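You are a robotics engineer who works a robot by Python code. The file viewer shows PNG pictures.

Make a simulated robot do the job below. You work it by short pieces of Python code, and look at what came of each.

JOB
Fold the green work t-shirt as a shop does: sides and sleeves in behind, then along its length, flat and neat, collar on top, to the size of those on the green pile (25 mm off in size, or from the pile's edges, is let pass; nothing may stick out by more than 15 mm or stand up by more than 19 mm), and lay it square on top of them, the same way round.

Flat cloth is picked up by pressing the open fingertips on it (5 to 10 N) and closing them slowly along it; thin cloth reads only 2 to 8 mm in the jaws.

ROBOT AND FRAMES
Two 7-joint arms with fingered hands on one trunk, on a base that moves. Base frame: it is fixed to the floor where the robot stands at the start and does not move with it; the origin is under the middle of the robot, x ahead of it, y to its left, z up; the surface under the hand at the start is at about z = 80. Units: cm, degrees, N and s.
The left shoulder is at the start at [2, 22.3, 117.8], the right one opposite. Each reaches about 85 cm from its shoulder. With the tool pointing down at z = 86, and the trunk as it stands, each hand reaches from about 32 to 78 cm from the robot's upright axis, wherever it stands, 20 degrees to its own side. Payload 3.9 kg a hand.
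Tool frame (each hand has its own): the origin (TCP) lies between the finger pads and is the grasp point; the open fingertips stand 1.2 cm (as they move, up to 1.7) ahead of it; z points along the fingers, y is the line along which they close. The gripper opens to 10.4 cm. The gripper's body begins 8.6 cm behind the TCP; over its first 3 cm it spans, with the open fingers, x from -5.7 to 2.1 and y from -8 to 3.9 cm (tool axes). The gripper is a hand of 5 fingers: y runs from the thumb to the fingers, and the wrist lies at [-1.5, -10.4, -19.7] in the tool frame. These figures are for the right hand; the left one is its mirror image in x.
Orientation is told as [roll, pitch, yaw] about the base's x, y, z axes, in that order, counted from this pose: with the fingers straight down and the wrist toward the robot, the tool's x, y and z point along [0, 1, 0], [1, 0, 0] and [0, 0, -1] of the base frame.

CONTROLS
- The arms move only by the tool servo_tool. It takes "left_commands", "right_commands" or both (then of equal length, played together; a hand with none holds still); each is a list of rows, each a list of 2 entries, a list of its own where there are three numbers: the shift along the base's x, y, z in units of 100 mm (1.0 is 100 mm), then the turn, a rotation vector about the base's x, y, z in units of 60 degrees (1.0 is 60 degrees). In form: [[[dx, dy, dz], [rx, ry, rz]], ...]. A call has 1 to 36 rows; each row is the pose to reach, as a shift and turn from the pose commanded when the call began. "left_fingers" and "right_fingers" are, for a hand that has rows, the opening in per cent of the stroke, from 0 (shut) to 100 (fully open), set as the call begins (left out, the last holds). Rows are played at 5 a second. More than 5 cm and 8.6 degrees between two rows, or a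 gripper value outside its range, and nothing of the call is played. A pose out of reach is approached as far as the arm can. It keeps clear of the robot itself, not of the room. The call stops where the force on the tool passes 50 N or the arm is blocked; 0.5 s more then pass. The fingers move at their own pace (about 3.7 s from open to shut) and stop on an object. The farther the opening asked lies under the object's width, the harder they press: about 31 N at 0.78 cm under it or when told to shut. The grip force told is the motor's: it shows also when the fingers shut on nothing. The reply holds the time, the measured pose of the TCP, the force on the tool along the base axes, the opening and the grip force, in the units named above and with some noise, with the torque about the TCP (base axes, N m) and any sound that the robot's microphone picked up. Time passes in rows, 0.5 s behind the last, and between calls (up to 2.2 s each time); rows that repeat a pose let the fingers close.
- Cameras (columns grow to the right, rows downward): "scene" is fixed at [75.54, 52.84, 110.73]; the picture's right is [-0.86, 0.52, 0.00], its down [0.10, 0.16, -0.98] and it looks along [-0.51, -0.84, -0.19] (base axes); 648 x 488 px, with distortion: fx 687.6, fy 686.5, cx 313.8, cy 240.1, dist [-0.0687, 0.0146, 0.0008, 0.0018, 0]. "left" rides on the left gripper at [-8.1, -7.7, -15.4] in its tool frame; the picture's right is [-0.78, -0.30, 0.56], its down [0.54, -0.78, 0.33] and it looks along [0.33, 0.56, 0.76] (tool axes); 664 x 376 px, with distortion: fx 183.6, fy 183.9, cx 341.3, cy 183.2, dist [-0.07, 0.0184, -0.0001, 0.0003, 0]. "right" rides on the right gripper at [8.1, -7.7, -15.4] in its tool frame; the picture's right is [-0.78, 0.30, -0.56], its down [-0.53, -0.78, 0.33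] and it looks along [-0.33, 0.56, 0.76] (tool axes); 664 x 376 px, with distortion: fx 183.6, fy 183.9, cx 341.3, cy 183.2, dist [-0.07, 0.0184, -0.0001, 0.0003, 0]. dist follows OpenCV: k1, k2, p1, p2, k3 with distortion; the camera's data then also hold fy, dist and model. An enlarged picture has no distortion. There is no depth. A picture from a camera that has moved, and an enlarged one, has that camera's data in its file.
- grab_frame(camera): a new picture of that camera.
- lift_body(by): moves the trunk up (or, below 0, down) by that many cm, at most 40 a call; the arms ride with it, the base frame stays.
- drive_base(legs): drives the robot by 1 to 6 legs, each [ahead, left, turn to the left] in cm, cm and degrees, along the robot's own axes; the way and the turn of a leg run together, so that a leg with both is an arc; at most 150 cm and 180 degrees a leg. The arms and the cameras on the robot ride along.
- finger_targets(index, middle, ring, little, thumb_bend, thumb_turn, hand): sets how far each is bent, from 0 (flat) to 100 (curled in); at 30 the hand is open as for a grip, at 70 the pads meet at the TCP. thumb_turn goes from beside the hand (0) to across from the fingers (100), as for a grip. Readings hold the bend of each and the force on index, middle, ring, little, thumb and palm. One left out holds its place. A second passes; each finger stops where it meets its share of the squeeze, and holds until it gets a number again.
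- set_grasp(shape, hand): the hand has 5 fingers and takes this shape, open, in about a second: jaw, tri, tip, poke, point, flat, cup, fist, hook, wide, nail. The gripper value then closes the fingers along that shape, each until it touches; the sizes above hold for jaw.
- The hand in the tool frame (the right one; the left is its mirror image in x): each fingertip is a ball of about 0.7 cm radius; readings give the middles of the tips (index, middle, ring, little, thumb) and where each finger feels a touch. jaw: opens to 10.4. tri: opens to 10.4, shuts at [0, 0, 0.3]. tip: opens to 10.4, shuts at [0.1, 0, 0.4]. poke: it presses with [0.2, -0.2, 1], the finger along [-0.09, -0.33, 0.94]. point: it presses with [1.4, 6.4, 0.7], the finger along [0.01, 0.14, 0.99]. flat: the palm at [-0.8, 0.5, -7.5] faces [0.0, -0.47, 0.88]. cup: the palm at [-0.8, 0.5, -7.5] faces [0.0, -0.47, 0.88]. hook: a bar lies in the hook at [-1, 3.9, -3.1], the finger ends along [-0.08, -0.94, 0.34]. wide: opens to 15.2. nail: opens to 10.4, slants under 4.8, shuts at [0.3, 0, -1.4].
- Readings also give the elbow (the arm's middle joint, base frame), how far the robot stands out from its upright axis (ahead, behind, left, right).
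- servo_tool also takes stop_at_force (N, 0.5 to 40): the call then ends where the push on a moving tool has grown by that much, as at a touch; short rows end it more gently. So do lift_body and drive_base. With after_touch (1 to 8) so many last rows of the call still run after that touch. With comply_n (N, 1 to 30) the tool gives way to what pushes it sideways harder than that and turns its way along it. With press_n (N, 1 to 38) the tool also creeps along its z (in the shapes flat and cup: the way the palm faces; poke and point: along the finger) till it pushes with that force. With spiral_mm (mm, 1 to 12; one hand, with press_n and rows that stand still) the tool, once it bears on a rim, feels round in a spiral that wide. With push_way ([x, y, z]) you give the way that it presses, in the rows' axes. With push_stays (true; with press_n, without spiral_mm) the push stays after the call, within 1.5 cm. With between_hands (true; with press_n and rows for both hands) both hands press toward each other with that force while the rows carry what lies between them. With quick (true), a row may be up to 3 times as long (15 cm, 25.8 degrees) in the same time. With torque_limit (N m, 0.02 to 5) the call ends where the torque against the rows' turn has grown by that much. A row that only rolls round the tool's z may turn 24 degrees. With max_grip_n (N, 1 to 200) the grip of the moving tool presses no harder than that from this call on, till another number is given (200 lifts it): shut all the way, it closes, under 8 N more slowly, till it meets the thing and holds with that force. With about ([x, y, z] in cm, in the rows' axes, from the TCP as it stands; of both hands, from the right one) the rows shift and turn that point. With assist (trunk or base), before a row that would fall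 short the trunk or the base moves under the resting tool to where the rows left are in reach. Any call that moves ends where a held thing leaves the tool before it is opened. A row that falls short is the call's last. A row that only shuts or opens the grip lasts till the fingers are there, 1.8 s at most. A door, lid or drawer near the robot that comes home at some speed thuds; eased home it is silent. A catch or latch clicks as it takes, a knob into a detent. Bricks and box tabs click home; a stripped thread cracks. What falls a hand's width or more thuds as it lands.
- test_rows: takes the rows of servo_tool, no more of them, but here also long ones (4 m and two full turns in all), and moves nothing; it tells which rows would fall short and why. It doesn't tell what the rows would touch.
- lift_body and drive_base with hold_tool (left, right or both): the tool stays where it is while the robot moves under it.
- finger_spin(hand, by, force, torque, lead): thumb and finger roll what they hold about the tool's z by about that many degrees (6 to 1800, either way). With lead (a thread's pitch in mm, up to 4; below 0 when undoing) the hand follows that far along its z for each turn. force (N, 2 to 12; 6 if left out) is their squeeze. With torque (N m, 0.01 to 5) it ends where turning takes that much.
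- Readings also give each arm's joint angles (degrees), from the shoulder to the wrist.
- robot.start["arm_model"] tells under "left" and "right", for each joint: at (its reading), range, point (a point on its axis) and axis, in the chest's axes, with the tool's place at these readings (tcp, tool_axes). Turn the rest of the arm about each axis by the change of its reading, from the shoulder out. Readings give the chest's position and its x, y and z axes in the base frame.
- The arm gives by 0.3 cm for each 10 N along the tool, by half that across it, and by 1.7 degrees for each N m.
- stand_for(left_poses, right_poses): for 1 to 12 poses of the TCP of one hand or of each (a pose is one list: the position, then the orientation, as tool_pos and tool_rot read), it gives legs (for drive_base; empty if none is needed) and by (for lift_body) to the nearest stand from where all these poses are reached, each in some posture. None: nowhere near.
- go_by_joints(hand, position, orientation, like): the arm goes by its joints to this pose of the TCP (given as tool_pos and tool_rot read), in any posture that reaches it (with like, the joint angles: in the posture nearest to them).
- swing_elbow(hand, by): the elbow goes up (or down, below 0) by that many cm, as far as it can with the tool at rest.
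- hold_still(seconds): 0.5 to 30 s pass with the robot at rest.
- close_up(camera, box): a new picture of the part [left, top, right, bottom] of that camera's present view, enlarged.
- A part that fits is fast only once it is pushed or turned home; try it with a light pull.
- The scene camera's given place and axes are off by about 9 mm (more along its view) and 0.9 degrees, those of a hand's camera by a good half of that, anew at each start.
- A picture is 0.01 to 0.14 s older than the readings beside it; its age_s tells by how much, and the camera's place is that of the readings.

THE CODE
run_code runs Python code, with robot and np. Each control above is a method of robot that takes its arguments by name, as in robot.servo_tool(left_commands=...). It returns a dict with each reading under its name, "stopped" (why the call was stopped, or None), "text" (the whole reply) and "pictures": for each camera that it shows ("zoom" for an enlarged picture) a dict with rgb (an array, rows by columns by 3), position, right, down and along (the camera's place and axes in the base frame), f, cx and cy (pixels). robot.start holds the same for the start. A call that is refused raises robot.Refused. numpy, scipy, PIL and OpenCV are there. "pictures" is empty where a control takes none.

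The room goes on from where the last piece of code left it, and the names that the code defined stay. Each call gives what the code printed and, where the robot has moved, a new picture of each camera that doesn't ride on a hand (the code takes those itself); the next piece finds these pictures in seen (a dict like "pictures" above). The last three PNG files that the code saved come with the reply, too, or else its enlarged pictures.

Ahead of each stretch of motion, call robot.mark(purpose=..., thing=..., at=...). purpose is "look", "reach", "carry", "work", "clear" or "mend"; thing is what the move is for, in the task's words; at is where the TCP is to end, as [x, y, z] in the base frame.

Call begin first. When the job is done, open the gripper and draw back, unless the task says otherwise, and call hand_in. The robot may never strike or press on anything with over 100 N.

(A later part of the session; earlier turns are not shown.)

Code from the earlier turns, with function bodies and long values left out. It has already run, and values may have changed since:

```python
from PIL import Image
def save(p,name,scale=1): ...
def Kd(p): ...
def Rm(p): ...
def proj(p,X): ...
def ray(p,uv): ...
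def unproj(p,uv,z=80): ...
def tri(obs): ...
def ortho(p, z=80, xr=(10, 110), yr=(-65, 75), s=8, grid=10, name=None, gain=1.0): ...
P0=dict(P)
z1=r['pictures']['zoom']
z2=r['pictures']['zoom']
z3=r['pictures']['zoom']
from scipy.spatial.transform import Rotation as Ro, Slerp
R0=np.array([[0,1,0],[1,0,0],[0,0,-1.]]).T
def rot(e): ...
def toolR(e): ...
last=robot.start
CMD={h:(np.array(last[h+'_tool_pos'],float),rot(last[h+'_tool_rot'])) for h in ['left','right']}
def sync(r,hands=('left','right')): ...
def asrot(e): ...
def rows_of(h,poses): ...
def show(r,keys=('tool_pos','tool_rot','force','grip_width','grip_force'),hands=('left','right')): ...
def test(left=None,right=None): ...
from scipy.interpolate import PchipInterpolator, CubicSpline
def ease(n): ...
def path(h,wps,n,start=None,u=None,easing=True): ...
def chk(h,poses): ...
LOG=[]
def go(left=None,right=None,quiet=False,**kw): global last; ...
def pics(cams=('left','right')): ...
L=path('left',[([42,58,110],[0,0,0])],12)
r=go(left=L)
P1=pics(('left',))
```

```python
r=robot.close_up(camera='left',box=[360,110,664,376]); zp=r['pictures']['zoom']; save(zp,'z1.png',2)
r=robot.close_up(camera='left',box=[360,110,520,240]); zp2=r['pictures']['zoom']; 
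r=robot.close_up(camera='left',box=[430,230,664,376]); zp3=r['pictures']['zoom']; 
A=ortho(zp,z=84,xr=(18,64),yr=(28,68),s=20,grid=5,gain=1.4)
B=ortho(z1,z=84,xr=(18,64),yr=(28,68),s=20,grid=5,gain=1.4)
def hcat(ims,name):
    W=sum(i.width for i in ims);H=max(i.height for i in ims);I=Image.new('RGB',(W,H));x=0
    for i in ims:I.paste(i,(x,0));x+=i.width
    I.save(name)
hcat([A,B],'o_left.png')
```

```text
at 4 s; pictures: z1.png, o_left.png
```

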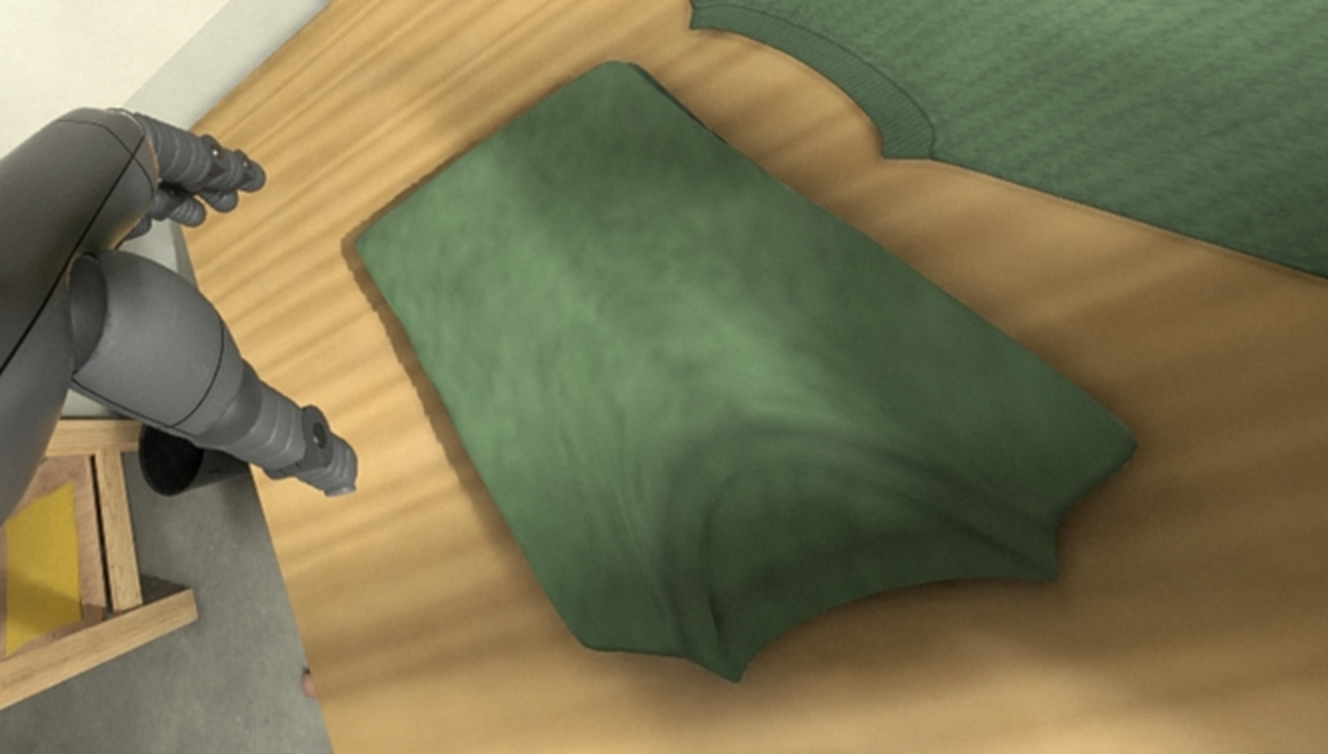

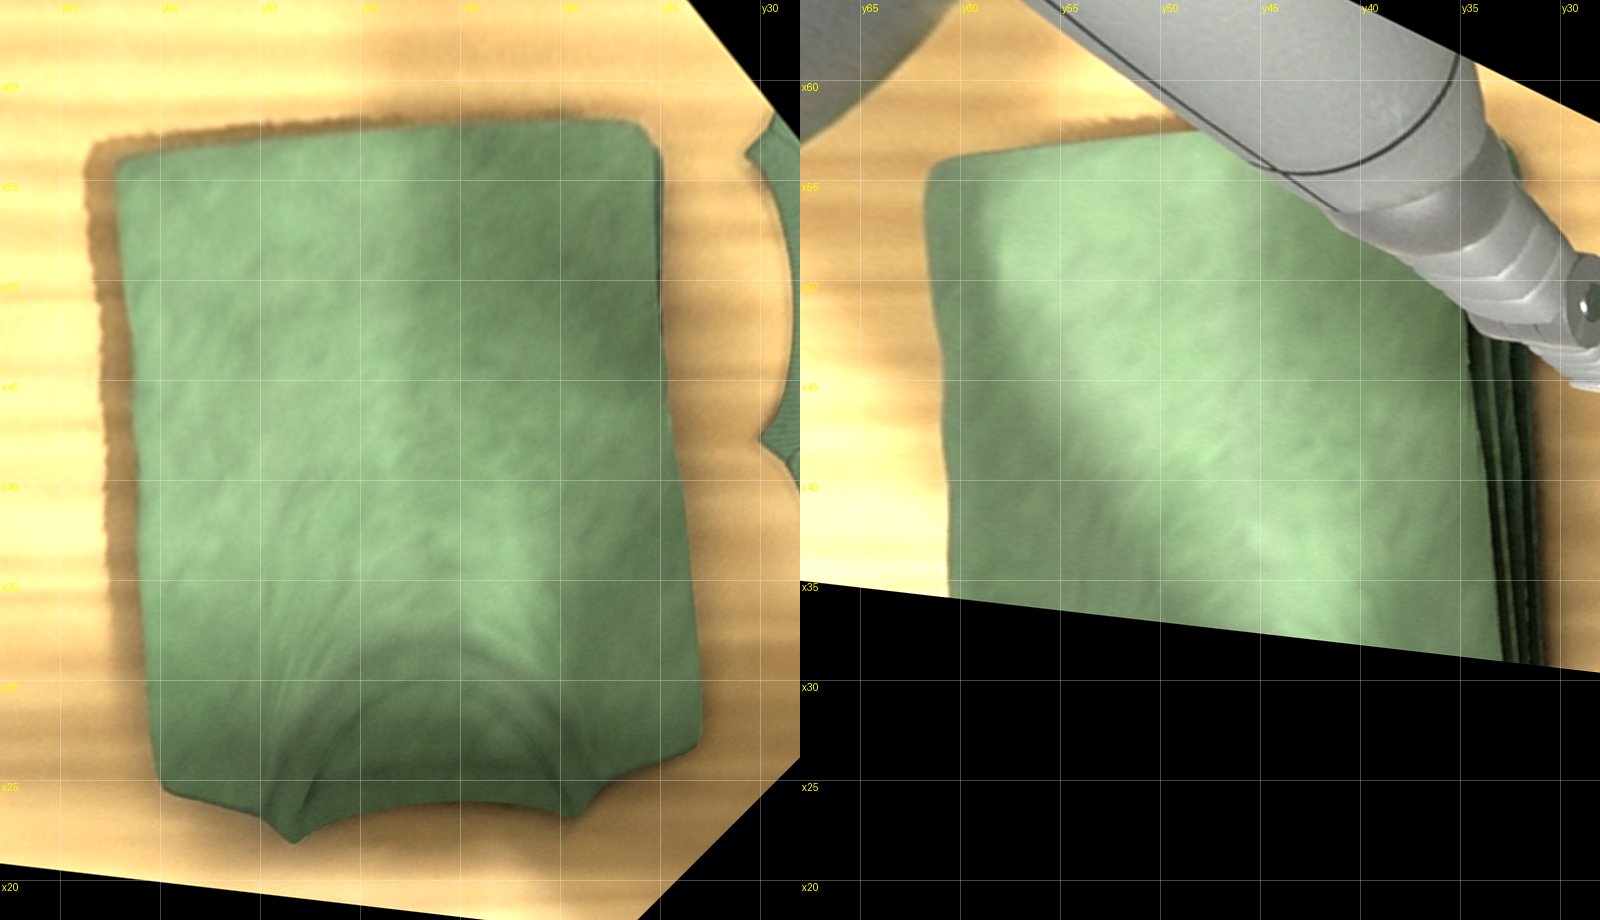

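```python
ps=seen['scene']
def hit_y(p,uv,y):
    v=ray(p,uv)[0];o=np.array(p['position']);return np.round(o+v*(y-o[1])/v[1],1)
for nm,uv,y in [('display c',(587,75),0),('display bottom',(587,140),0),('chest bottom',(575,193),0),('chest corner',(503,180),-13),('hip front',(566,270),-5),('hip disc front',(530,265),-9),('lower link',(581,330),-6),('lower link2',(620,395),-6)]:
    print(nm,hit_y(ps,uv,y))
r=robot.close_up(camera='scene',box=[420,140,648,440]); save(r['pictures']['zoom'],'z1.png',1.5)
AM=robot.start['arm_model']
def fk(h,q,full=False):
    m=AM[h];R=np.eye(3);t=np.zeros(3);pts=[]
    for i in range(7):
        a=np.array(m['axis'][i]);p=np.array(m['point'][i])
        pts.append(R@p+t)
        Ri=Ro.from_rotvec(a/np.linalg.norm(a)*np.radians(q[i]-m['at'][i])).as_matrix()
        t=R@(p-Ri@p)+t;R=R@Ri
    T=R@np.array(m['tcp'])+t;A=R@np.array(m['tool_axes']).T
    return (T,A,np.array(pts)) if full else (T,A)
C=np.array(last['chest position']);CA=np.array(last['chest axes']).T
T,A,pts=fk('left',last['left_joint angles'],True);print(C+CA@T,np.round(CA@A,2));print(np.round(C+pts@CA.T,1))
for x,pit in [(80,-20),(80,-35),(84,-20),(84,-35),(86,-30),(88,-30),(90,-30)]:
    print(x,pit,test(left=[([x,10,81],[0,pit,0])])['text'].split('\n')[0])
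    print('    ',robot.stand_for(left_poses=[[x,10,81,0,pit,0]])['text'].replace('\n',' '))
```

```text
display c [  6.8   0.  114.7]
display bottom [  6.    0.  107.2]
chest bottom [  7.6   0.  101. ]
chest corner [  6.  -13.  101.2]
hip front [ 1.9 -5.  89.9]
hip disc front [ 4.3 -9.  90. ]
lower link [-3.6 -6.  80.3]
lower link2 [-14.3  -6.   68.1]
[ 41.7788298   58.07629298 110.16170968] [[-0.  1. -0.]
 [ 1.  0. -0.]
 [-0. -0. -1.]]
[[  1.9  15.5 117.8]
 [  1.9  22.5 117.8]
 [  1.9  32.3 117.8]
 [  3.6  55.3 118.6]
 [ 12.4  58.  122.2]
 [ 31.3  59.6 129.9]
 [ 34.6  59.6 125.5]]
80 -20 left hand would fall short: row 1 (row 1: the arm is stretched; short by 3.8 cm and 1.0 degrees; the last pose is in reach with the trunk moved by -15.0 cm; with assist the robot looks for a place from which the rows are in reach)
     legs: [[0.0, 0.0, -30.0]] by: -10.0
80 -35 left hand would fall short: row 1 (row 1: the arm is stretched; short by 2.0 cm and 1.0 degrees; the last pose is in reach with the trunk moved by -10.0 cm; with assist the robot looks for a place from which the rows are in reach)
     legs: [] by: -20.0
84 -20 left hand would fall short: row 1 (row 1: the arm is stretched; short by 9.1 cm and 2.0 degrees; the last pose is in reach with the trunk moved by -20.0 cm; with assist the robot looks for a place from which the rows are in reach)
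     legs: [[7.5, -7.5, 0.0], [0.0, 0.0, -30.0]] by: 0.0
84 -35 left hand would fall short: row 1 (row 1: the arm is stretched; short by 6.6 cm and 3.0 degrees; the last pose is in reach with the trunk moved by -20.0 cm; with assist the robot looks for a place from which the rows are in reach)
     legs: [[0.0, 0.0, -30.0]] by: -10.0
86 -30 left hand would fall short: row 1 (row 1: joint 4 at its end (1 is at the shoulder); short by 9.6 cm and 4.0 degrees; the last pose is in reach with the trunk moved by -20.0 cm; with assist the robot looks for a place from which the rows are in reach)
     legs: [[7.5, -7.5, 0.0], [0.0, 0.0, -30.0]] by: 0.0
88 -30 left hand would fall short: row 1 (row 1: the arm is stretched; short by 12.1 cm and 5.0 degrees; the last pose is in reach with the trunk moved by -25.0 cm; with assist the robot looks for a place from which the rows are in reach)
     legs: [[7.5, -7.5, 0.0], [0.0, 0.0, -30.0]] by: 0.0
90 -30 left hand would fall short: row 1 (row 1: the arm is stretched; short by 14.7 cm and 6.0 degrees; the last pose is in reach with the trunk moved by -20.0 cm; with assist the robot looks for a place from which the rows are in reach)
     legs: [[7.5, -7.5, 0.0], [0.0, 0.0, -30.0]] by: 0.0
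at 4 s; pictures: scene, z1.png
```

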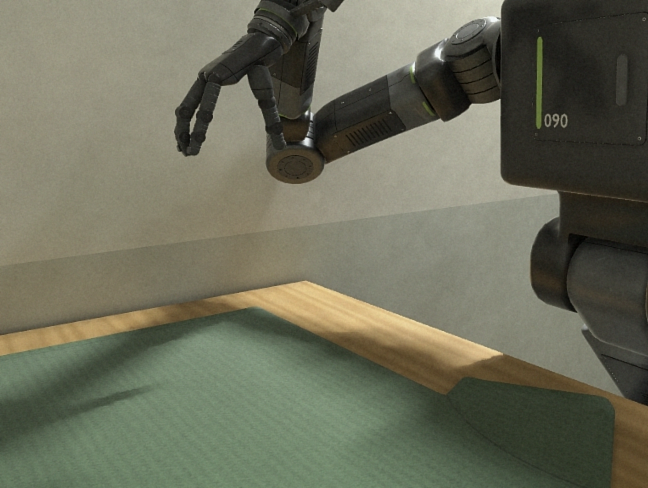

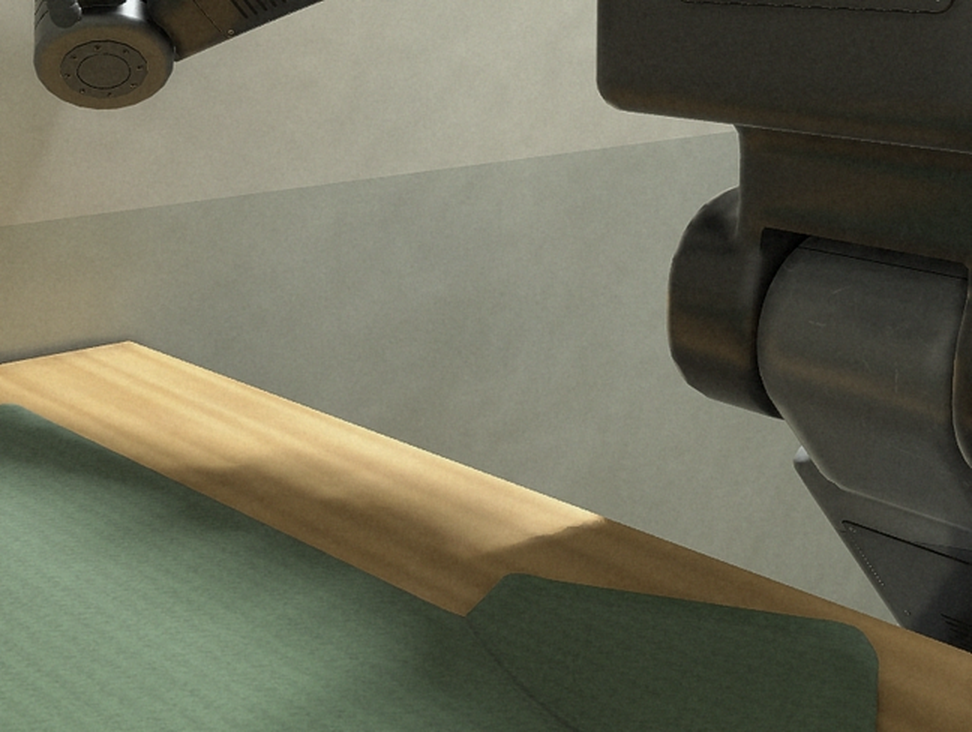

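```python
import re
for x in [74,76,78,80,82,83,84,85,86,87,88]:
    t=test(left=[([x,18,81.2],[0,0,0])])['text'].split('\n')[0]
    print(x,t[40:190])
def crop(p,z,c,half=6,s=25,gain=1.4):
    return ortho(p,z=z,xr=(c[0]-half,c[0]+half),yr=(c[1]-half,c[1]+half),s=s,grid=2,gain=gain)
zr1=robot.close_up(camera='right',box=[200,10,400,180])['pictures']['zoom']
zr2=robot.close_up(camera='right',box=[230,230,400,340])['pictures']['zoom']
zr3=robot.close_up(camera='right',box=[0,200,170,330])['pictures']['zoom']
zl4=robot.close_up(camera='left',box=[430,0,620,190])['pictures']['zoom']
def grid_(ims,n,name):
    w=max(i.width for i in ims);h=max(i.height for i in ims);I=Image.new('RGB',(w*n,h*((len(ims)+n-1)//n)))
    for k,i in enumerate(ims):I.paste(i,((k%n)*w,(k//n)*h))
    I.save(name)
grid_([crop(zr1,80.1,(88,14)),crop(zr1,80.1,(79,1)),crop(zr1,80.1,(78,-39)),crop(zr2,80.1,(29,-42)),crop(zr3,80.1,(24,-2)),
       crop(zl4,80.1,(88,14)),crop(P0['left'],80.1,(79,1)),crop(P0['left'],80.1,(88,14)),crop(zl4,80.1,(58,28)),crop(zl4,80.1,(42,28)),
       crop(z2,80.1,(58,28)),crop(z2,80.1,(42,28)),crop(z3,80.1,(58,28)),crop(ps,80.1,(24,-2)),crop(ps,80.1,(14,10))],5,'g.png')
```

```text
74 : the arm is stretched; short by 0.8 cm and 0.0 degrees; the last pose is in reach with the trunk moved by -15.0 cm; with assist the robot looks for a
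76 : the arm is stretched; short by 3.6 cm and 0.0 degrees; the last pose is in reach with the trunk moved by -15.0 cm; with assist the robot looks for a
78 : the arm is stretched; short by 6.4 cm and 0.0 degrees; the last pose is in reach with the trunk moved by -20.0 cm; with assist the robot looks for a
80 : the arm is stretched; short by 9.2 cm and 0.0 degrees; the last pose is in reach with the trunk moved by -25.0 cm; with assist the robot looks for a
82 : the arm is stretched; short by 11.9 cm and 0.0 degrees; the last pose is in reach with the trunk moved by -20.0 cm; with assist the robot looks for 
83 : the arm is stretched; short by 13.1 cm and 0.0 degrees; the last pose is in reach with the trunk moved by -20.0 cm; with assist the robot looks for 
84 : the arm is stretched; short by 14.5 cm and 0.0 degrees; the last pose is in reach with the trunk moved by -25.0 cm; with assist the robot looks for 
85 : the arm is stretched; short by 15.8 cm and 0.0 degrees; the last pose is in reach with the trunk moved by -25.0 cm; with assist the robot looks for 
86 : the arm is stretched; short by 17.1 cm and 0.0 degrees; no clear posture reaches the last pose from here; it does with the base 10.0 cm ahead and 0.
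87 : the arm is stretched; short by 18.5 cm and 0.0 degrees; no clear posture reaches the last pose from here; it does with the base 20.0 cm ahead and 0.
88 : the arm is stretched; short by 19.7 cm and 0.0 degrees; no clear posture reaches the last pose from here; it does with the base 20.0 cm ahead and 0.
at 4 s; pictures: scene, g.png
```

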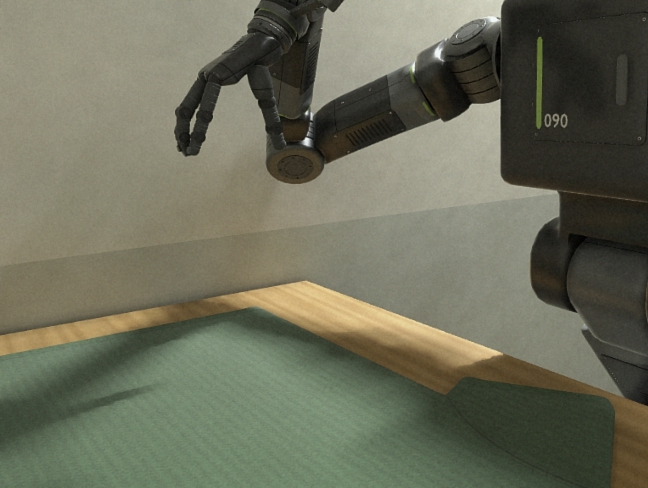

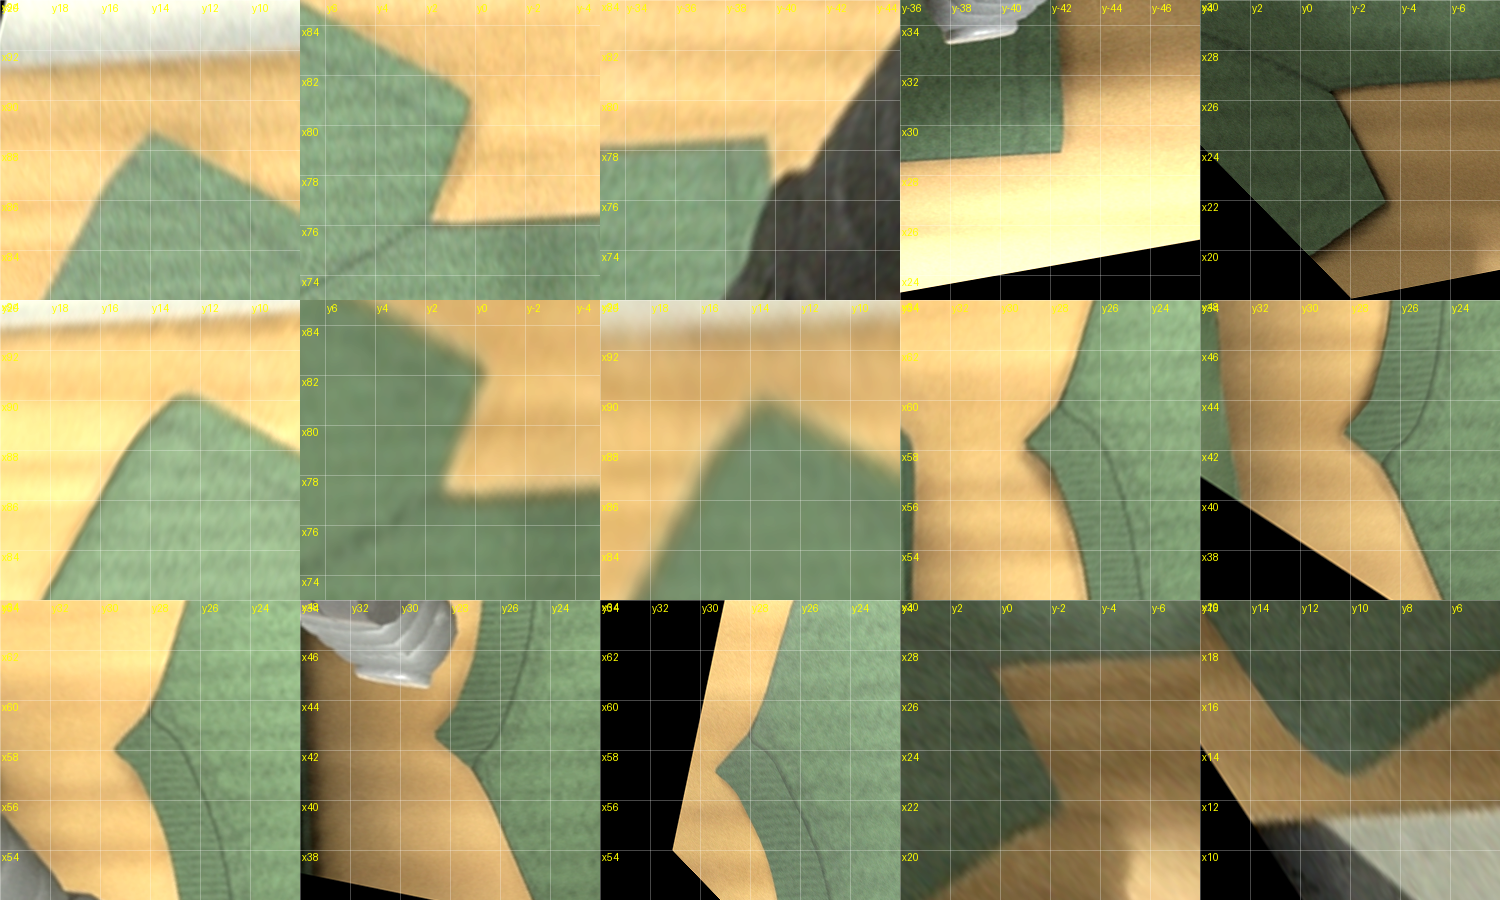

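```python
def t1(r): return r['text'].split('\n')[0][:170]
for x in [20,23,26,29,32,35]:
    for pit in [0,15]:
        print(x,pit,'R',t1(test(right=[([40,-26,88],[0,0,0]),([x,-25,81.3],[0,pit,0])])))
for x in [20,23,26,29,32]:
    print(x,'L',t1(test(left=[([42,25,95],[0,0,0]),([40,25,85],[0,0,0]),([x,25,81.3],[0,0,0])])))
for x,pit in [(70,0),(72,0),(74,-10),(75,-20),(77,-25)]:
    print(x,pit,'L',t1(test(left=[([42,25,95],[0,0,0]),([40,25,85],[0,0,0]),([x,25,81.5],[0,pit,0])])))
```

```text
20 0 R right hand would fall short: row 2 (row 2: joint 4 at its end (1 is at the shoulder); short by 12.3 cm and 0.0 degrees; the last pose is in reach with the trunk moved by 
20 15 R right hand would fall short: row 2 (row 2: joint 4 at its end (1 is at the shoulder); short by 9.4 cm and 7.0 degrees; the last pose is in reach with the trunk moved by 5
23 0 R right hand would fall short: row 2 (row 2: joint 4 at its end (1 is at the shoulder); short by 8.8 cm and 0.0 degrees; the last pose is in reach with the trunk moved by 5
23 15 R right hand would fall short: row 2 (row 2: joint 4 at its end (1 is at the shoulder); short by 4.5 cm and 4.0 degrees; the last pose is in reach with the trunk moved by 5
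26 0 R right hand would fall short: row 2 (row 2: joint 4 at its end (1 is at the shoulder); short by 4.8 cm and 0.0 degrees; the last pose is in reach with the trunk moved by 5
26 15 R every row is in reach
29 0 R every row is in reach
29 15 R every row is in reach
32 0 R every row is in reach
32 15 R every row is in reach
35 0 R every row is in reach
35 15 R every row is in reach
20 L left hand would fall short: row 3 (row 3: joint 4 at its end (1 is at the shoulder); short by 10.5 cm and 0.0 degrees; the last pose is in reach with the trunk moved by 5
23 L left hand would fall short: row 3 (row 3: joint 4 at its end (1 is at the shoulder); short by 7.1 cm and 0.0 degrees; the last pose is in reach with the trunk moved by 5.
26 L left hand would fall short: row 3 (row 3: joint 4 at its end (1 is at the shoulder); short by 3.5 cm and 0.0 degrees; the last pose is in reach with the trunk moved by 5.
29 L every row is in reach
32 L every row is in reach
70 0 L every row is in reach
72 0 L every row is in reach
74 -10 L every row is in reach
75 -20 L every row is in reach
77 -25 L every row is in reach
at 4 s; pictures: scene
```

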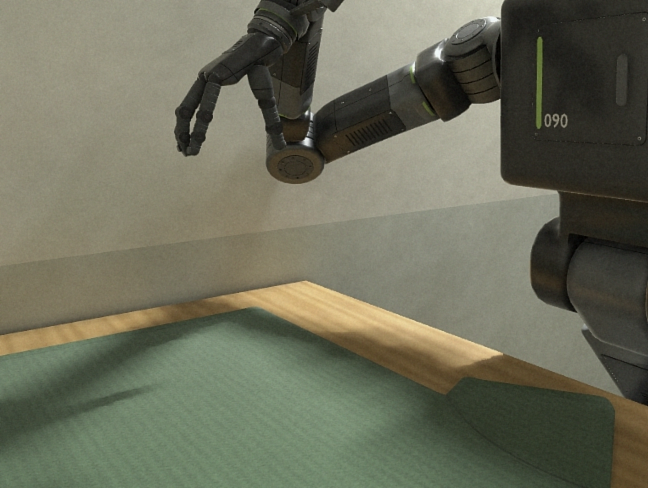

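```python
robot.mark(purpose='reach',thing='green work t-shirt',at=[17,10,81.5])
r=robot.drive_base(legs=[[-27,-10,0]]); show(r); print(r['robot x, y, heading'])
r=robot.lift_body(by=6); last=r; sync(r); print(r['text'])
P2=pics(); save(P2['left'],'left.png',2); save(P2['right'],'right.png',2)
```

```text
t 7.3 stopped stopped in leg 1: the robot was blocked (the scanner: something stands in an arm's way); the commanded pose is now the measured one
  left {'tool_pos': [37.23, 56.24, 110.08], 'tool_rot': [-0.1, 0.1, 0.0], 'force': [0.0, 0.0, 0.0], 'grip_width': 10.38, 'grip_force': 0.0}
  right {'tool_pos': [34.9, -27.98, 107.13], 'tool_rot': [-0.2, -0.1, -0.1], 'force': [0.0, 0.1, -0.1], 'grip_width': 10.38, 'grip_force': 0.0}
[-4.99, -1.69, -0.0]
clock: 8.3
left_tool_pos: [37.13, 56.28, 112.35]
left_tool_rot: [0.0, 0.1, 0.0]
left_force: [0.0, 0.1, -0.1]
left_ft_torque: [-0.02, -0.01, -0.01]
left_grip_width: 10.38
left_grip_force: 0.0
left_shape: jaw
left_bend: [30.0, 30.0, 30.0, 30.0, 30.0, 97.0]
left_finger forces: [0.0, 0.0, 0.0, 0.0, 0.0, 0.0]
left_fingertips: [[-0.62, 5.76, 0.27], [1.13, 5.94, 0.39], [2.77, 6.08, 0.1], [4.32, 5.73, -1.93], [0.1, -5.9, 0.18]]
left_joint angles: [57.8, 89.4, -33.2, 85.2, 90.5, -76.3, -4.6]
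left_elbow: [-0.9, 53.3, 120.4]
right_tool_pos: [34.83, -27.99, 109.38]
right_tool_rot: [-0.2, -0.1, -0.1]
right_force: [0.1, 0.1, -0.1]
right_ft_torque: [0.0, 0.01, -0.02]
right_grip_width: 10.38
right_grip_force: 0.1
right_shape: jaw
right_bend: [30.0, 30.0, 30.0, 30.0, 30.0, 97.0]
right_finger forces: [0.1, 0.0, 0.0, 0.0, 0.0, 0.0]
right_fingertips: [[0.51, 5.84, 0.35], [-1.13, 5.94, 0.51], [-2.83, 5.87, -0.05], [-4.35, 5.7, -1.89], [0.09, -5.87, 0.27]]
right_joint angles: [52.3, 50.5, -19.0, 132.0, 59.0, -113.8, 47.0]
right_elbow: [14.8, -49.0, 107.9]
the right forearm leant on something, up to 13 N
trunk travel left (down, up): [-31.3, 7.9]
robot x, y, heading: [-4.98, -1.69, -0.0]
stands out: [49.0, 36.0, 64.0, 55.0]
chest position: [-6.98, -1.63, 119.88]
chest axes: [[0.9997, 0.0001, -0.0237], [-0.0002, 1.0, -0.0013], [0.0236, 0.0014, 0.9997]]
stops so far: 2
stopped: the arm was blocked (no touch is felt); the commanded pose is now the measured one
at 8 s; pictures: scene, left.png, right.png
```

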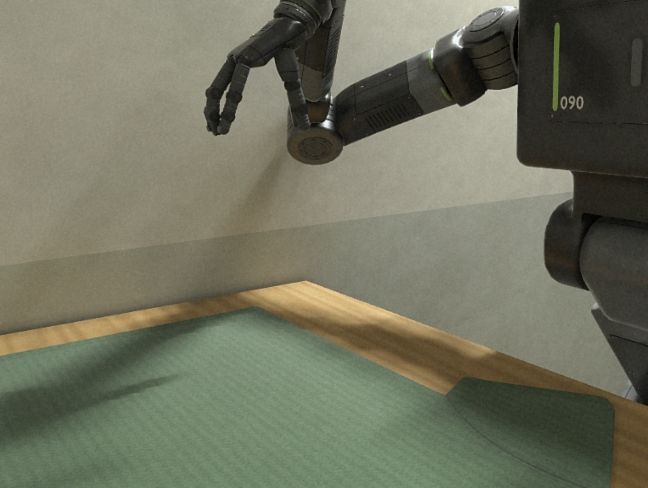

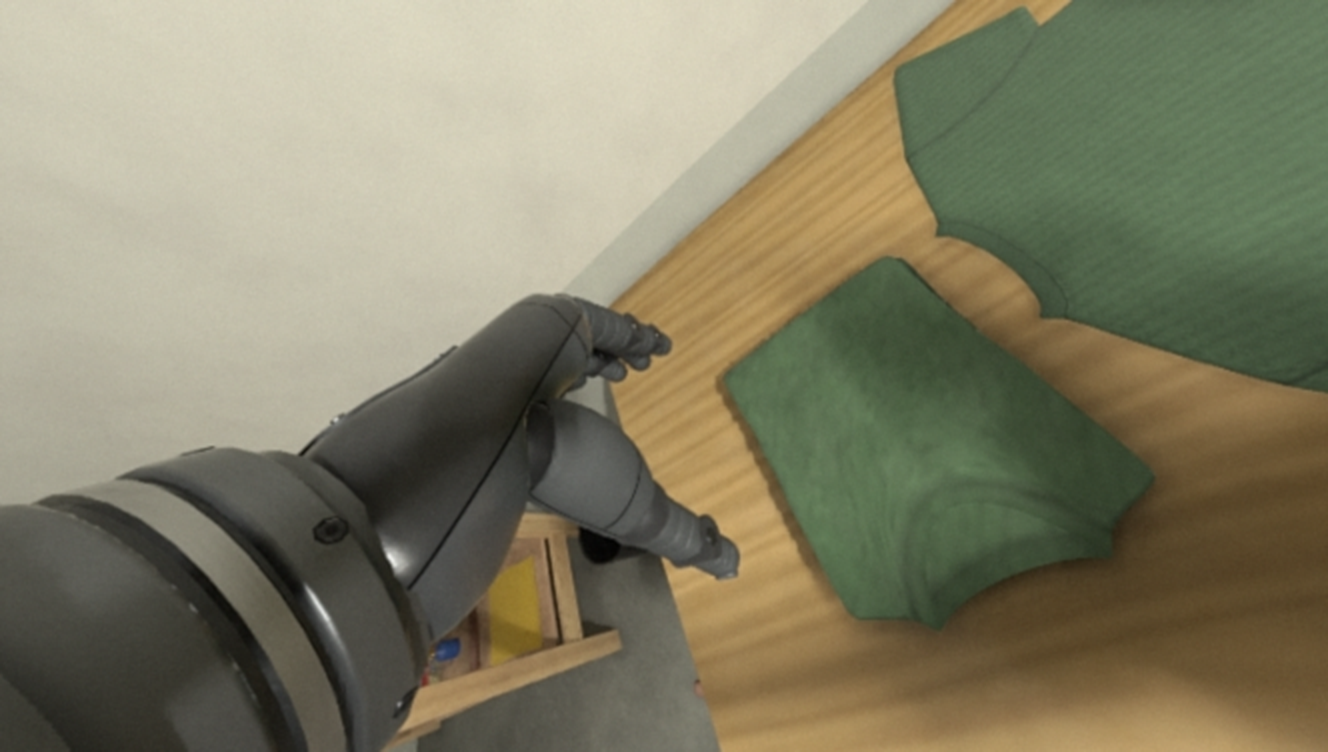

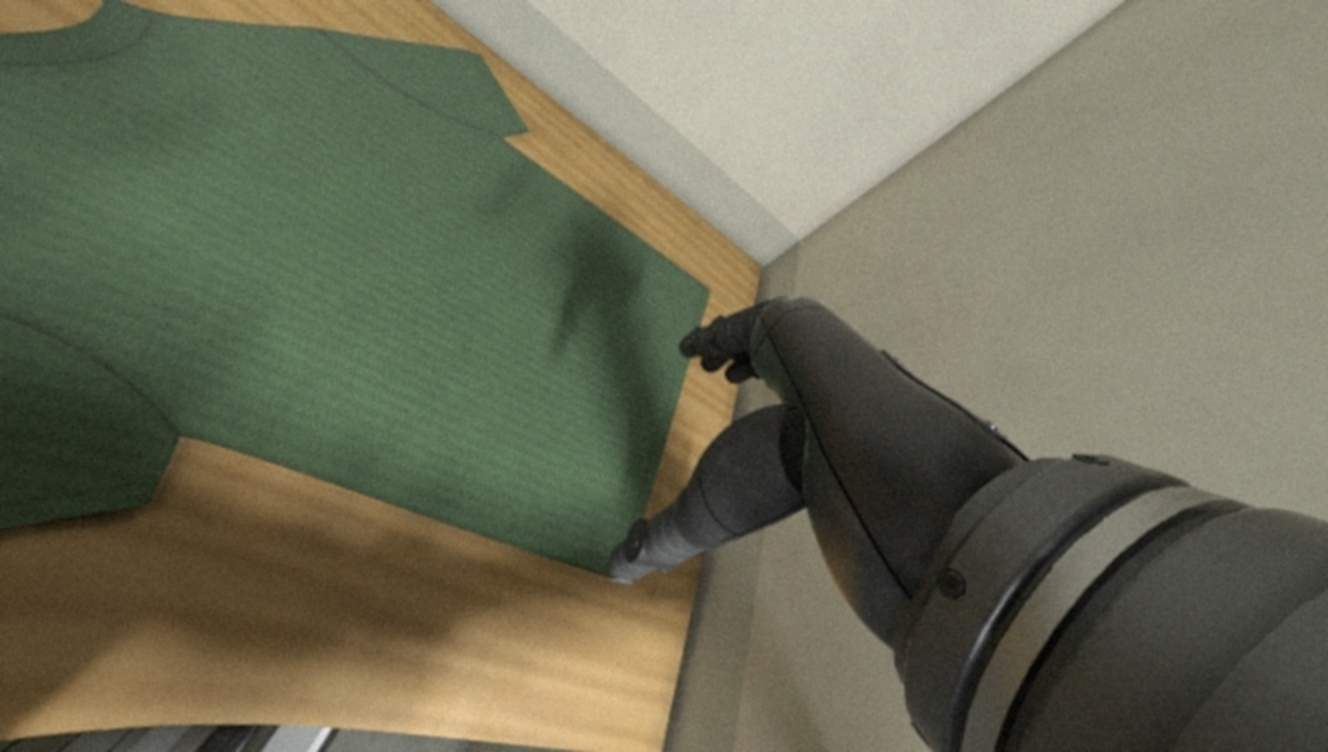

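```python
def plane(p,a,b):
    v=ray(p,[a,b]);n=np.cross(v[0],v[1]);n/=np.linalg.norm(n);return n,n@np.array(p['position'])
n1,d1=plane(P0['scene'],(5,265),(550,196)); n2,d2=plane(P2['right'],(398,124),(370,360))
for x in [-20,0,20,40,60,90]:
    print(x,np.linalg.solve(np.array([n1[1:],n2[1:]]),[d1-n1[0]*x,d2-n2[0]*x]).round(1))
print('table right edge',unproj(P2['right'],[(381,134),(332,372)],80.3).round(1))
ortho(P2['right'],z=80.3,xr=(0,105),yr=(-75,35),s=9,name='o_right.png',gain=1.2)
from scipy.optimize import least_squares
def chest_at(bx,by,hd,r=None):
    r=r or last
    b=r['robot x, y, heading'];Rb=Ro.from_euler('z',b[2],degrees=True).as_matrix()
    c=Rb.T@(np.array(r['chest position'])-[b[0],b[1],0]);A=Rb.T@np.array(r['chest axes']).T
    Rn=Ro.from_euler('z',hd,degrees=True).as_matrix()
    return Rn@c+[bx,by,0],Rn@A
def fkw(h,q,ch):
    T,A,pts=fk(h,q,True);return ch[0]+ch[1]@T,ch[1]@A,ch[0]+pts@ch[1].T
def ik(h,pos,e,ch,q0,w=0.002,elz=None):
    Rt=asrot(e).as_matrix()@R0;rg=np.array(AM[h]['range']);q0=np.clip(np.array(q0,float),rg[:,0]+.01,rg[:,1]-.01)
    def f(q):
        T,A,pts=fkw(h,q,ch)
        o=[*(T-pos),*(Ro.from_matrix(A@Rt.T).as_rotvec()*30),*((q-q0)*w)]
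        if elz is not None:o.append((pts[3][2]-elz)*0.2)
        return o
    s=least_squares(f,q0,bounds=(rg[:,0],rg[:,1]))
    T,A,pts=fkw(h,s.x,ch)
    return s.x,float(np.linalg.norm(s.fun[:6])),pts
def simpath(h,poses,ch,q0,every=1,pr=True):
    q=np.array(q0,float);out=[]
    for i,(p,e) in enumerate(poses):
        q,err,pts=ik(h,np.array(p,float),e,ch,q);out.append((q,err,pts))
        if pr and (i%every==0 or i==len(poses)-1):print(np.round(p,1),'err %.2f'%err,'q',np.round(q).astype(int),'elbow',pts[3].round(1),'wrist',pts[5].round(1))
    return out
# check the model on the move already made
ch0=chest_at(-0.09,-0.3,-0.1,robot.start)
o=simpath('left',L,ch0,robot.start['left_joint angles'],every=20)
```

```text
-20 [-58.5  89.1]
0 [-57.3  89. ]
20 [-56.   88.8]
40 [-54.8  88.6]
60 [-53.6  88.4]
90 [-51.7  88.2]
table right edge [[ 94.7 -49.5  80.3]
 [ 15.3 -53.8  80.3]]
[ 49.5  17.9 106.7] err 0.00 q [ 81  45 -60 113  58 -96  58] elbow [ 26.3  44.1 114.2] wrist [ 39.1  19.4 126.4]
[ 42.  58. 110.] err 0.00 q [ 74  90 -50  86  91 -75  -5] elbow [  3.7  55.1 118.6] wrist [ 31.6  59.5 129.7]
at 8 s; pictures: o_right.png
```

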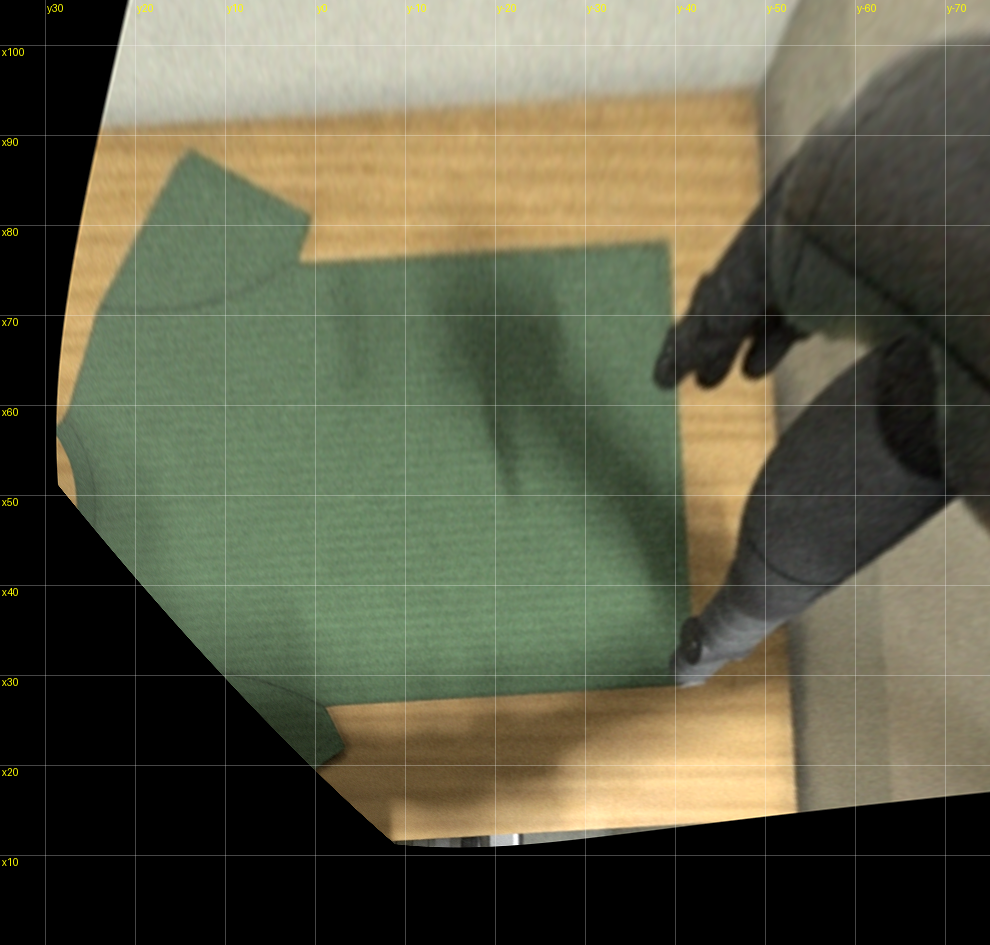

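```python
def wall(p): return p[1]-(-57.3+0.062*p[0])
TH=3.2;Wv=np.array([np.cos(np.radians(TH)),np.sin(np.radians(TH)),0]);Uv=np.array([-Wv[1],Wv[0],0]);O=np.array([53.95,-40.75,0])
def S(w,u,z,o=None): return (O if o is None else o)+w*Wv+u*Uv+[0,0,z]
def nearfold(D,yl=3,yr=3):
    Lw=[(S(-33.9,52.7,88),[0,0,yl]),(S(-33.9,52.7,81.5),[0,0,yl]),(S(-33.9-D,52.7,85),[0,0,yl]),(S(-28-D,52.7,94),[0,0,yl]),(S(-13.8-D,52.7,99),[0,0,yl]),(S(0-D,52.7,92),[0,0,yl]),(S(6.3-D,52.7,83),[0,-5,yl]),(S(12-D,52.7,82),[0,-10,yl])]
    Rw=[(S(-20.6,2.5,88),[0,0,yr]),(S(-20.6,2.5,81.5),[0,0,yr]),(S(-20.6-D,2.5,83),[0,0,yr]),(S(-18-D,2.5,86),[0,0,yr]),(S(-13.8-D,2.5,88),[0,0,yr]),(S(-9-D,2.5,86),[0,0,yr]),(S(-7-D,2.5,83),[0,0,yr]),(S(-1-D,2.5,82),[0,0,yr])]
    return Lw,Rw
def ride(h,bx,by,hd):
    b=last['robot x, y, heading'];Rz=Ro.from_euler('z',hd-b[2],degrees=True)
    return (Rz.apply(CMD[h][0]-[b[0],b[1],0])+[bx,by,0],Rz*CMD[h][1])
def evalstand(bx,by,hd,Lw,Rw,dz=0,n=40,st=None,q=None):
    ch=chest_at(bx,by,hd);ch=(ch[0]+[0,0,dz],ch[1]);res={}
    for h,w in(('left',Lw),('right',Rw)):
        s=st[h] if st else ride(h,bx,by,hd); s=(s[0]+[0,0,dz],s[1])
        o=simpath(h,path(h,w,n,start=s,easing=False),ch,q[h] if q else last[h+'_joint angles'],pr=False)
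        rg=np.array(AM[h]['range'])
        res[h]=dict(err=round(max(x[1] for x in o),2),wall=round(min(wall(x[2][3]) for x in o),1),wallend=round(wall(o[-1][2][3]),1),elz=round(min(x[2][3][2] for x in o),1),
                    marg=np.min([np.minimum(x[0]-rg[:,0],rg[:,1]-x[0]) for x in o],0).round().astype(int).tolist())
    return res
for bx,by,hd,yr in [(-28,2,0,3),(-28,6,0,3),(-28,10,0,-10),(-27,6,-10,-10),(-27,8,-15,-10),(-28,4,-10,3)]:
    Lw,Rw=nearfold(18,3,yr);print((bx,by,hd,yr),evalstand(bx,by,hd,Lw,Rw,dz=0))
```

```text
(-28, 2, 0, 3) {'left': {'err': 0.0, 'wall': np.float64(80.6), 'wallend': np.float64(80.6), 'elz': np.float64(96.4), 'marg': [100, 25, 64, 2, 77, 0, 79]}, 'right': {'err': 0.0, 'wall': np.float64(9.3), 'wallend': np.float64(18.9), 'elz': np.float64(100.6), 'marg': [67, 59, 120, 17, 107, 6, 130]}}
(-28, 6, 0, 3) {'left': {'err': 0.0, 'wall': np.float64(79.6), 'wallend': np.float64(79.6), 'elz': np.float64(96.3), 'marg': [94, 16, 54, 8, 77, 0, 68]}, 'right': {'err': 0.0, 'wall': np.float64(13.2), 'wallend': np.float64(22.6), 'elz': np.float64(101.2), 'marg': [64, 60, 123, 17, 105, 6, 131]}}
(-28, 10, 0, -10) {'left': {'err': 0.85, 'wall': np.float64(79.3), 'wallend': np.float64(79.3), 'elz': np.float64(96.8), 'marg': [91, 8, 50, 5, 77, 0, 62]}, 'right': {'err': 0.0, 'wall': np.float64(16.9), 'wallend': np.float64(26.3), 'elz': np.float64(101.6), 'marg': [62, 60, 123, 17, 106, 6, 130]}}
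(-27, 6, -10, -10) {'left': {'err': 0.0, 'wall': np.float64(87.8), 'wallend': np.float64(87.8), 'elz': np.float64(96.7), 'marg': [81, 42, 35, 1, 76, 0, 41]}, 'right': {'err': 0.0, 'wall': np.float64(14.7), 'wallend': np.float64(24.8), 'elz': np.float64(100.4), 'marg': [87, 47, 112, 18, 108, 5, 130]}}
(-27, 8, -15, -10) {'left': {'err': 0.0, 'wall': np.float64(86.0), 'wallend': np.float64(89.2), 'elz': np.float64(97.6), 'marg': [76, 41, 32, 1, 76, 0, 30]}, 'right': {'err': 0.15, 'wall': np.float64(16.3), 'wallend': np.float64(30.5), 'elz': np.float64(100.3), 'marg': [95, 34, 111, 6, 109, 5, 130]}}
(-28, 4, -10, 3) {'left': {'err': 0.33, 'wall': np.float64(86.7), 'wallend': np.float64(86.7), 'elz': np.float64(96.9), 'marg': [85, 43, 41, 0, 76, 0, 51]}, 'right': {'err': 0.0, 'wall': np.float64(12.8), 'wallend': np.float64(24.2), 'elz': np.float64(100.2), 'marg': [89, 44, 114, 18, 108, 6, 130]}}
at 8 s; pictures: none, as the robot has not moved
```

```python
robot.mark(purpose='reach',thing='green work t-shirt',at=[17,10,81.5])
r=robot.drive_base(legs=[[-24,7,0]]); last=r; sync(r); print(r['text'])
P3=pics(); save(P3['left'],'left.png',2); save(P3['right'],'right.png',2)
```

```text
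clock: 10.7
left_tool_pos: [13.2, 63.33, 112.43]
left_tool_rot: [-0.1, 0.0, 0.2]
left_force: [-0.3, -0.3, 0.3]
left_ft_torque: [0.05, 0.0, 0.02]
left_grip_width: 10.38
left_grip_force: 0.0
left_shape: jaw
left_bend: [30.0, 30.0, 30.0, 30.0, 30.0, 97.0]
left_finger forces: [0.0, 0.0, 0.0, 0.0, 0.1, 0.0]
left_fingertips: [[-0.62, 5.76, 0.27], [1.13, 5.94, 0.39], [2.77, 6.08, 0.1], [4.32, 5.73, -1.93], [0.1, -5.9, 0.18]]
left_joint angles: [57.9, 89.3, -33.1, 85.0, 90.5, -76.5, -4.7]
left_elbow: [-24.6, 60.2, 120.4]
right_tool_pos: [11.08, -20.91, 109.49]
right_tool_rot: [-0.3, -0.2, 0.0]
right_force: [0.2, 0.2, 0.1]
right_ft_torque: [-0.01, 0.03, -0.01]
right_grip_width: 10.38
right_grip_force: 0.0
right_shape: jaw
right_bend: [30.0, 30.0, 30.0, 30.0, 30.0, 97.0]
right_finger forces: [0.1, 0.0, 0.0, 0.0, 0.0, 0.0]
right_fingertips: [[0.51, 5.84, 0.35], [-1.13, 5.94, 0.51], [-2.83, 5.87, -0.05], [-4.35, 5.7, -1.89], [0.09, -5.87, 0.27]]
right_joint angles: [52.6, 50.4, -19.1, 132.0, 59.0, -114.0, 47.1]
right_elbow: [-8.7, -42.0, 107.9]
trunk travel left (down, up): [-31.3, 7.8]
robot x, y, heading: [-28.53, 5.23, 0.3]
stands out: [49.0, 36.0, 64.0, 55.0]
chest position: [-30.79, 5.29, 119.87]
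chest axes: [[0.9997, 0.0027, -0.0228], [-0.0027, 1.0, -0.0015], [0.0228, 0.0015, 0.9997]]
stops so far: 2
at 11 s; pictures: scene, left.png, right.png
```

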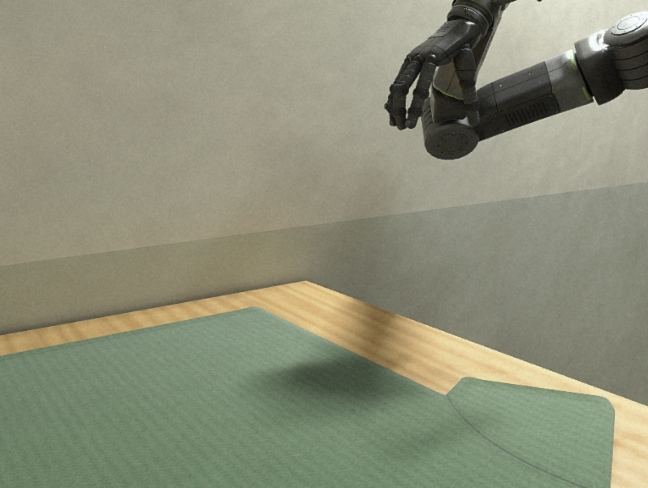

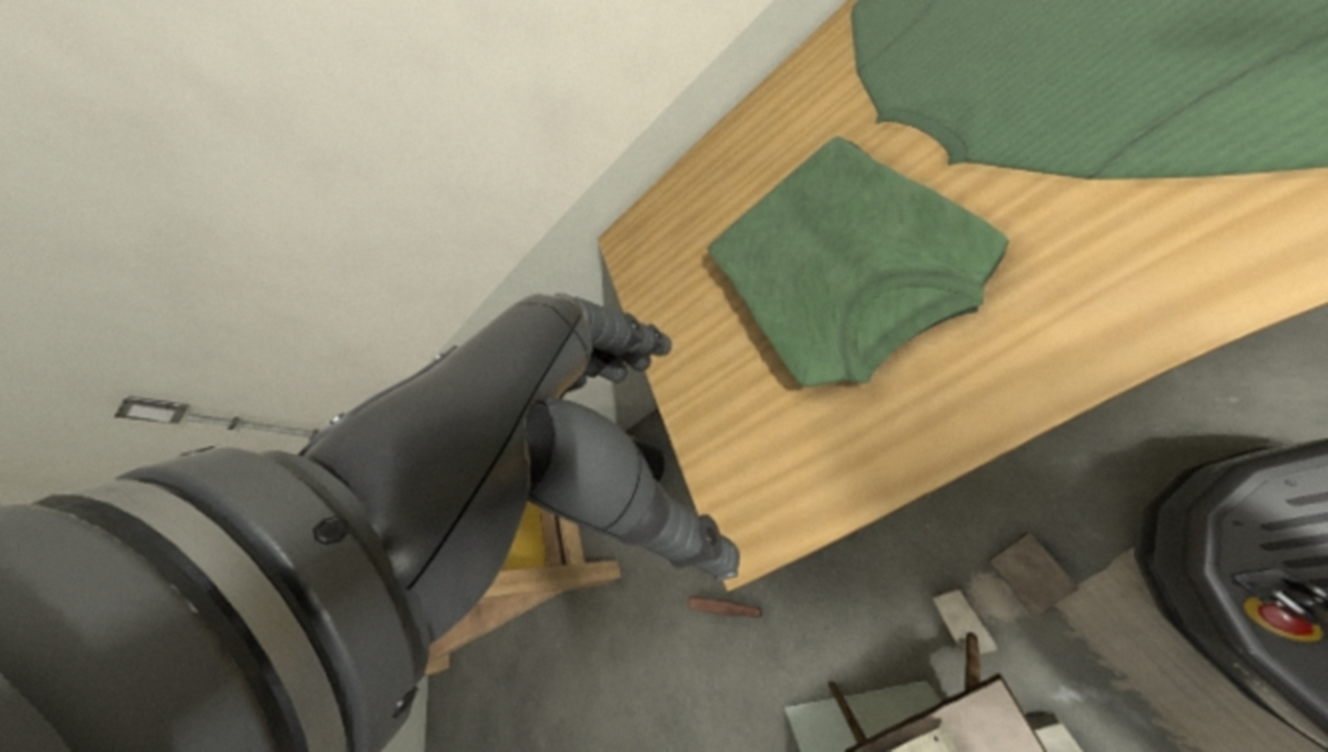

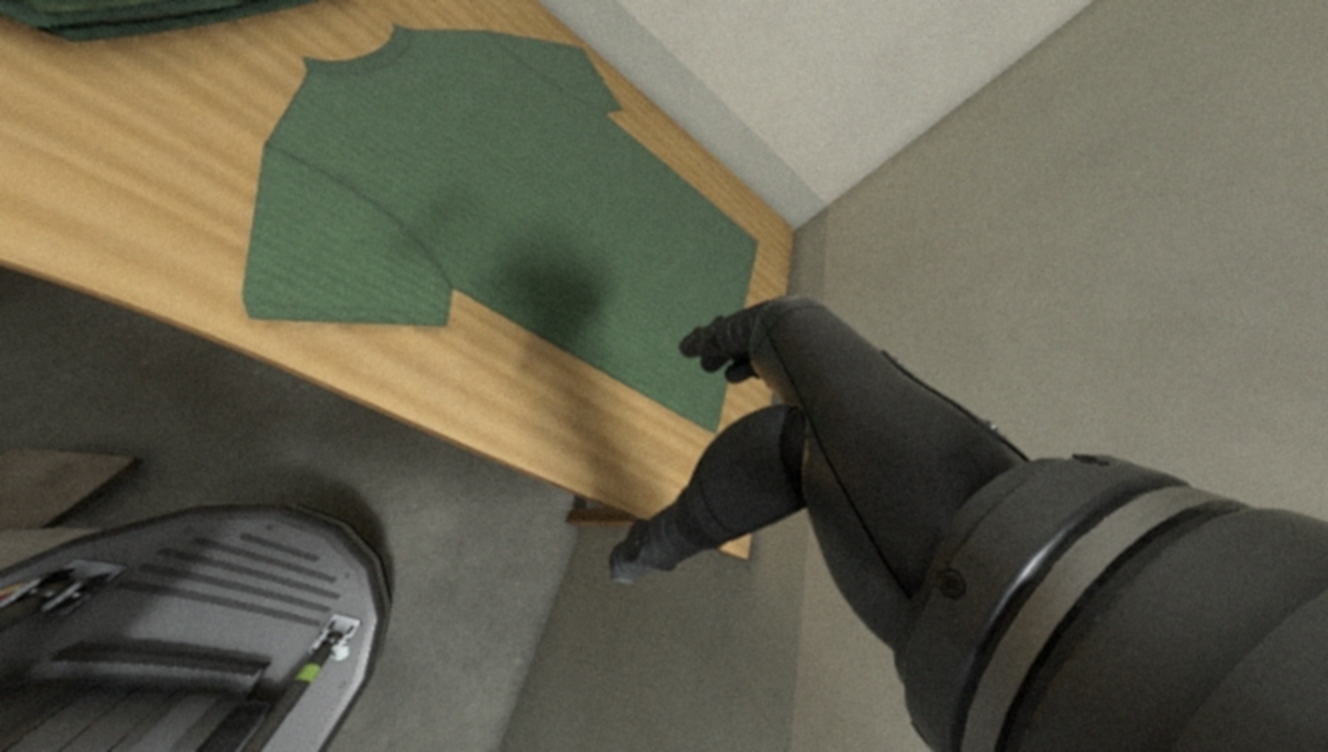

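```python
zf=robot.close_up(camera='left',box=[330,240,664,376])['pictures']['zoom']; save(zf,'z1.png',2)
hcat([ortho(P3['left'],z=0,xr=(-70,70),yr=(-30,150),s=4,grid=20,gain=1.4),ortho(P3['right'],z=0,xr=(-70,70),yr=(-80,80),s=4,grid=20,gain=1.4)],'g.png')
zr5=robot.close_up(camera='right',box=[110,0,400,230])['pictures']['zoom']
zl5=robot.close_up(camera='left',box=[340,20,580,210])['pictures']['zoom']
zr6=robot.close_up(camera='right',box=[0,0,180,102])['pictures']['zoom']; save(zr6,'z2.png',2)
```

```text
at 11 s; pictures: z1.png, g.png, z2.png
```

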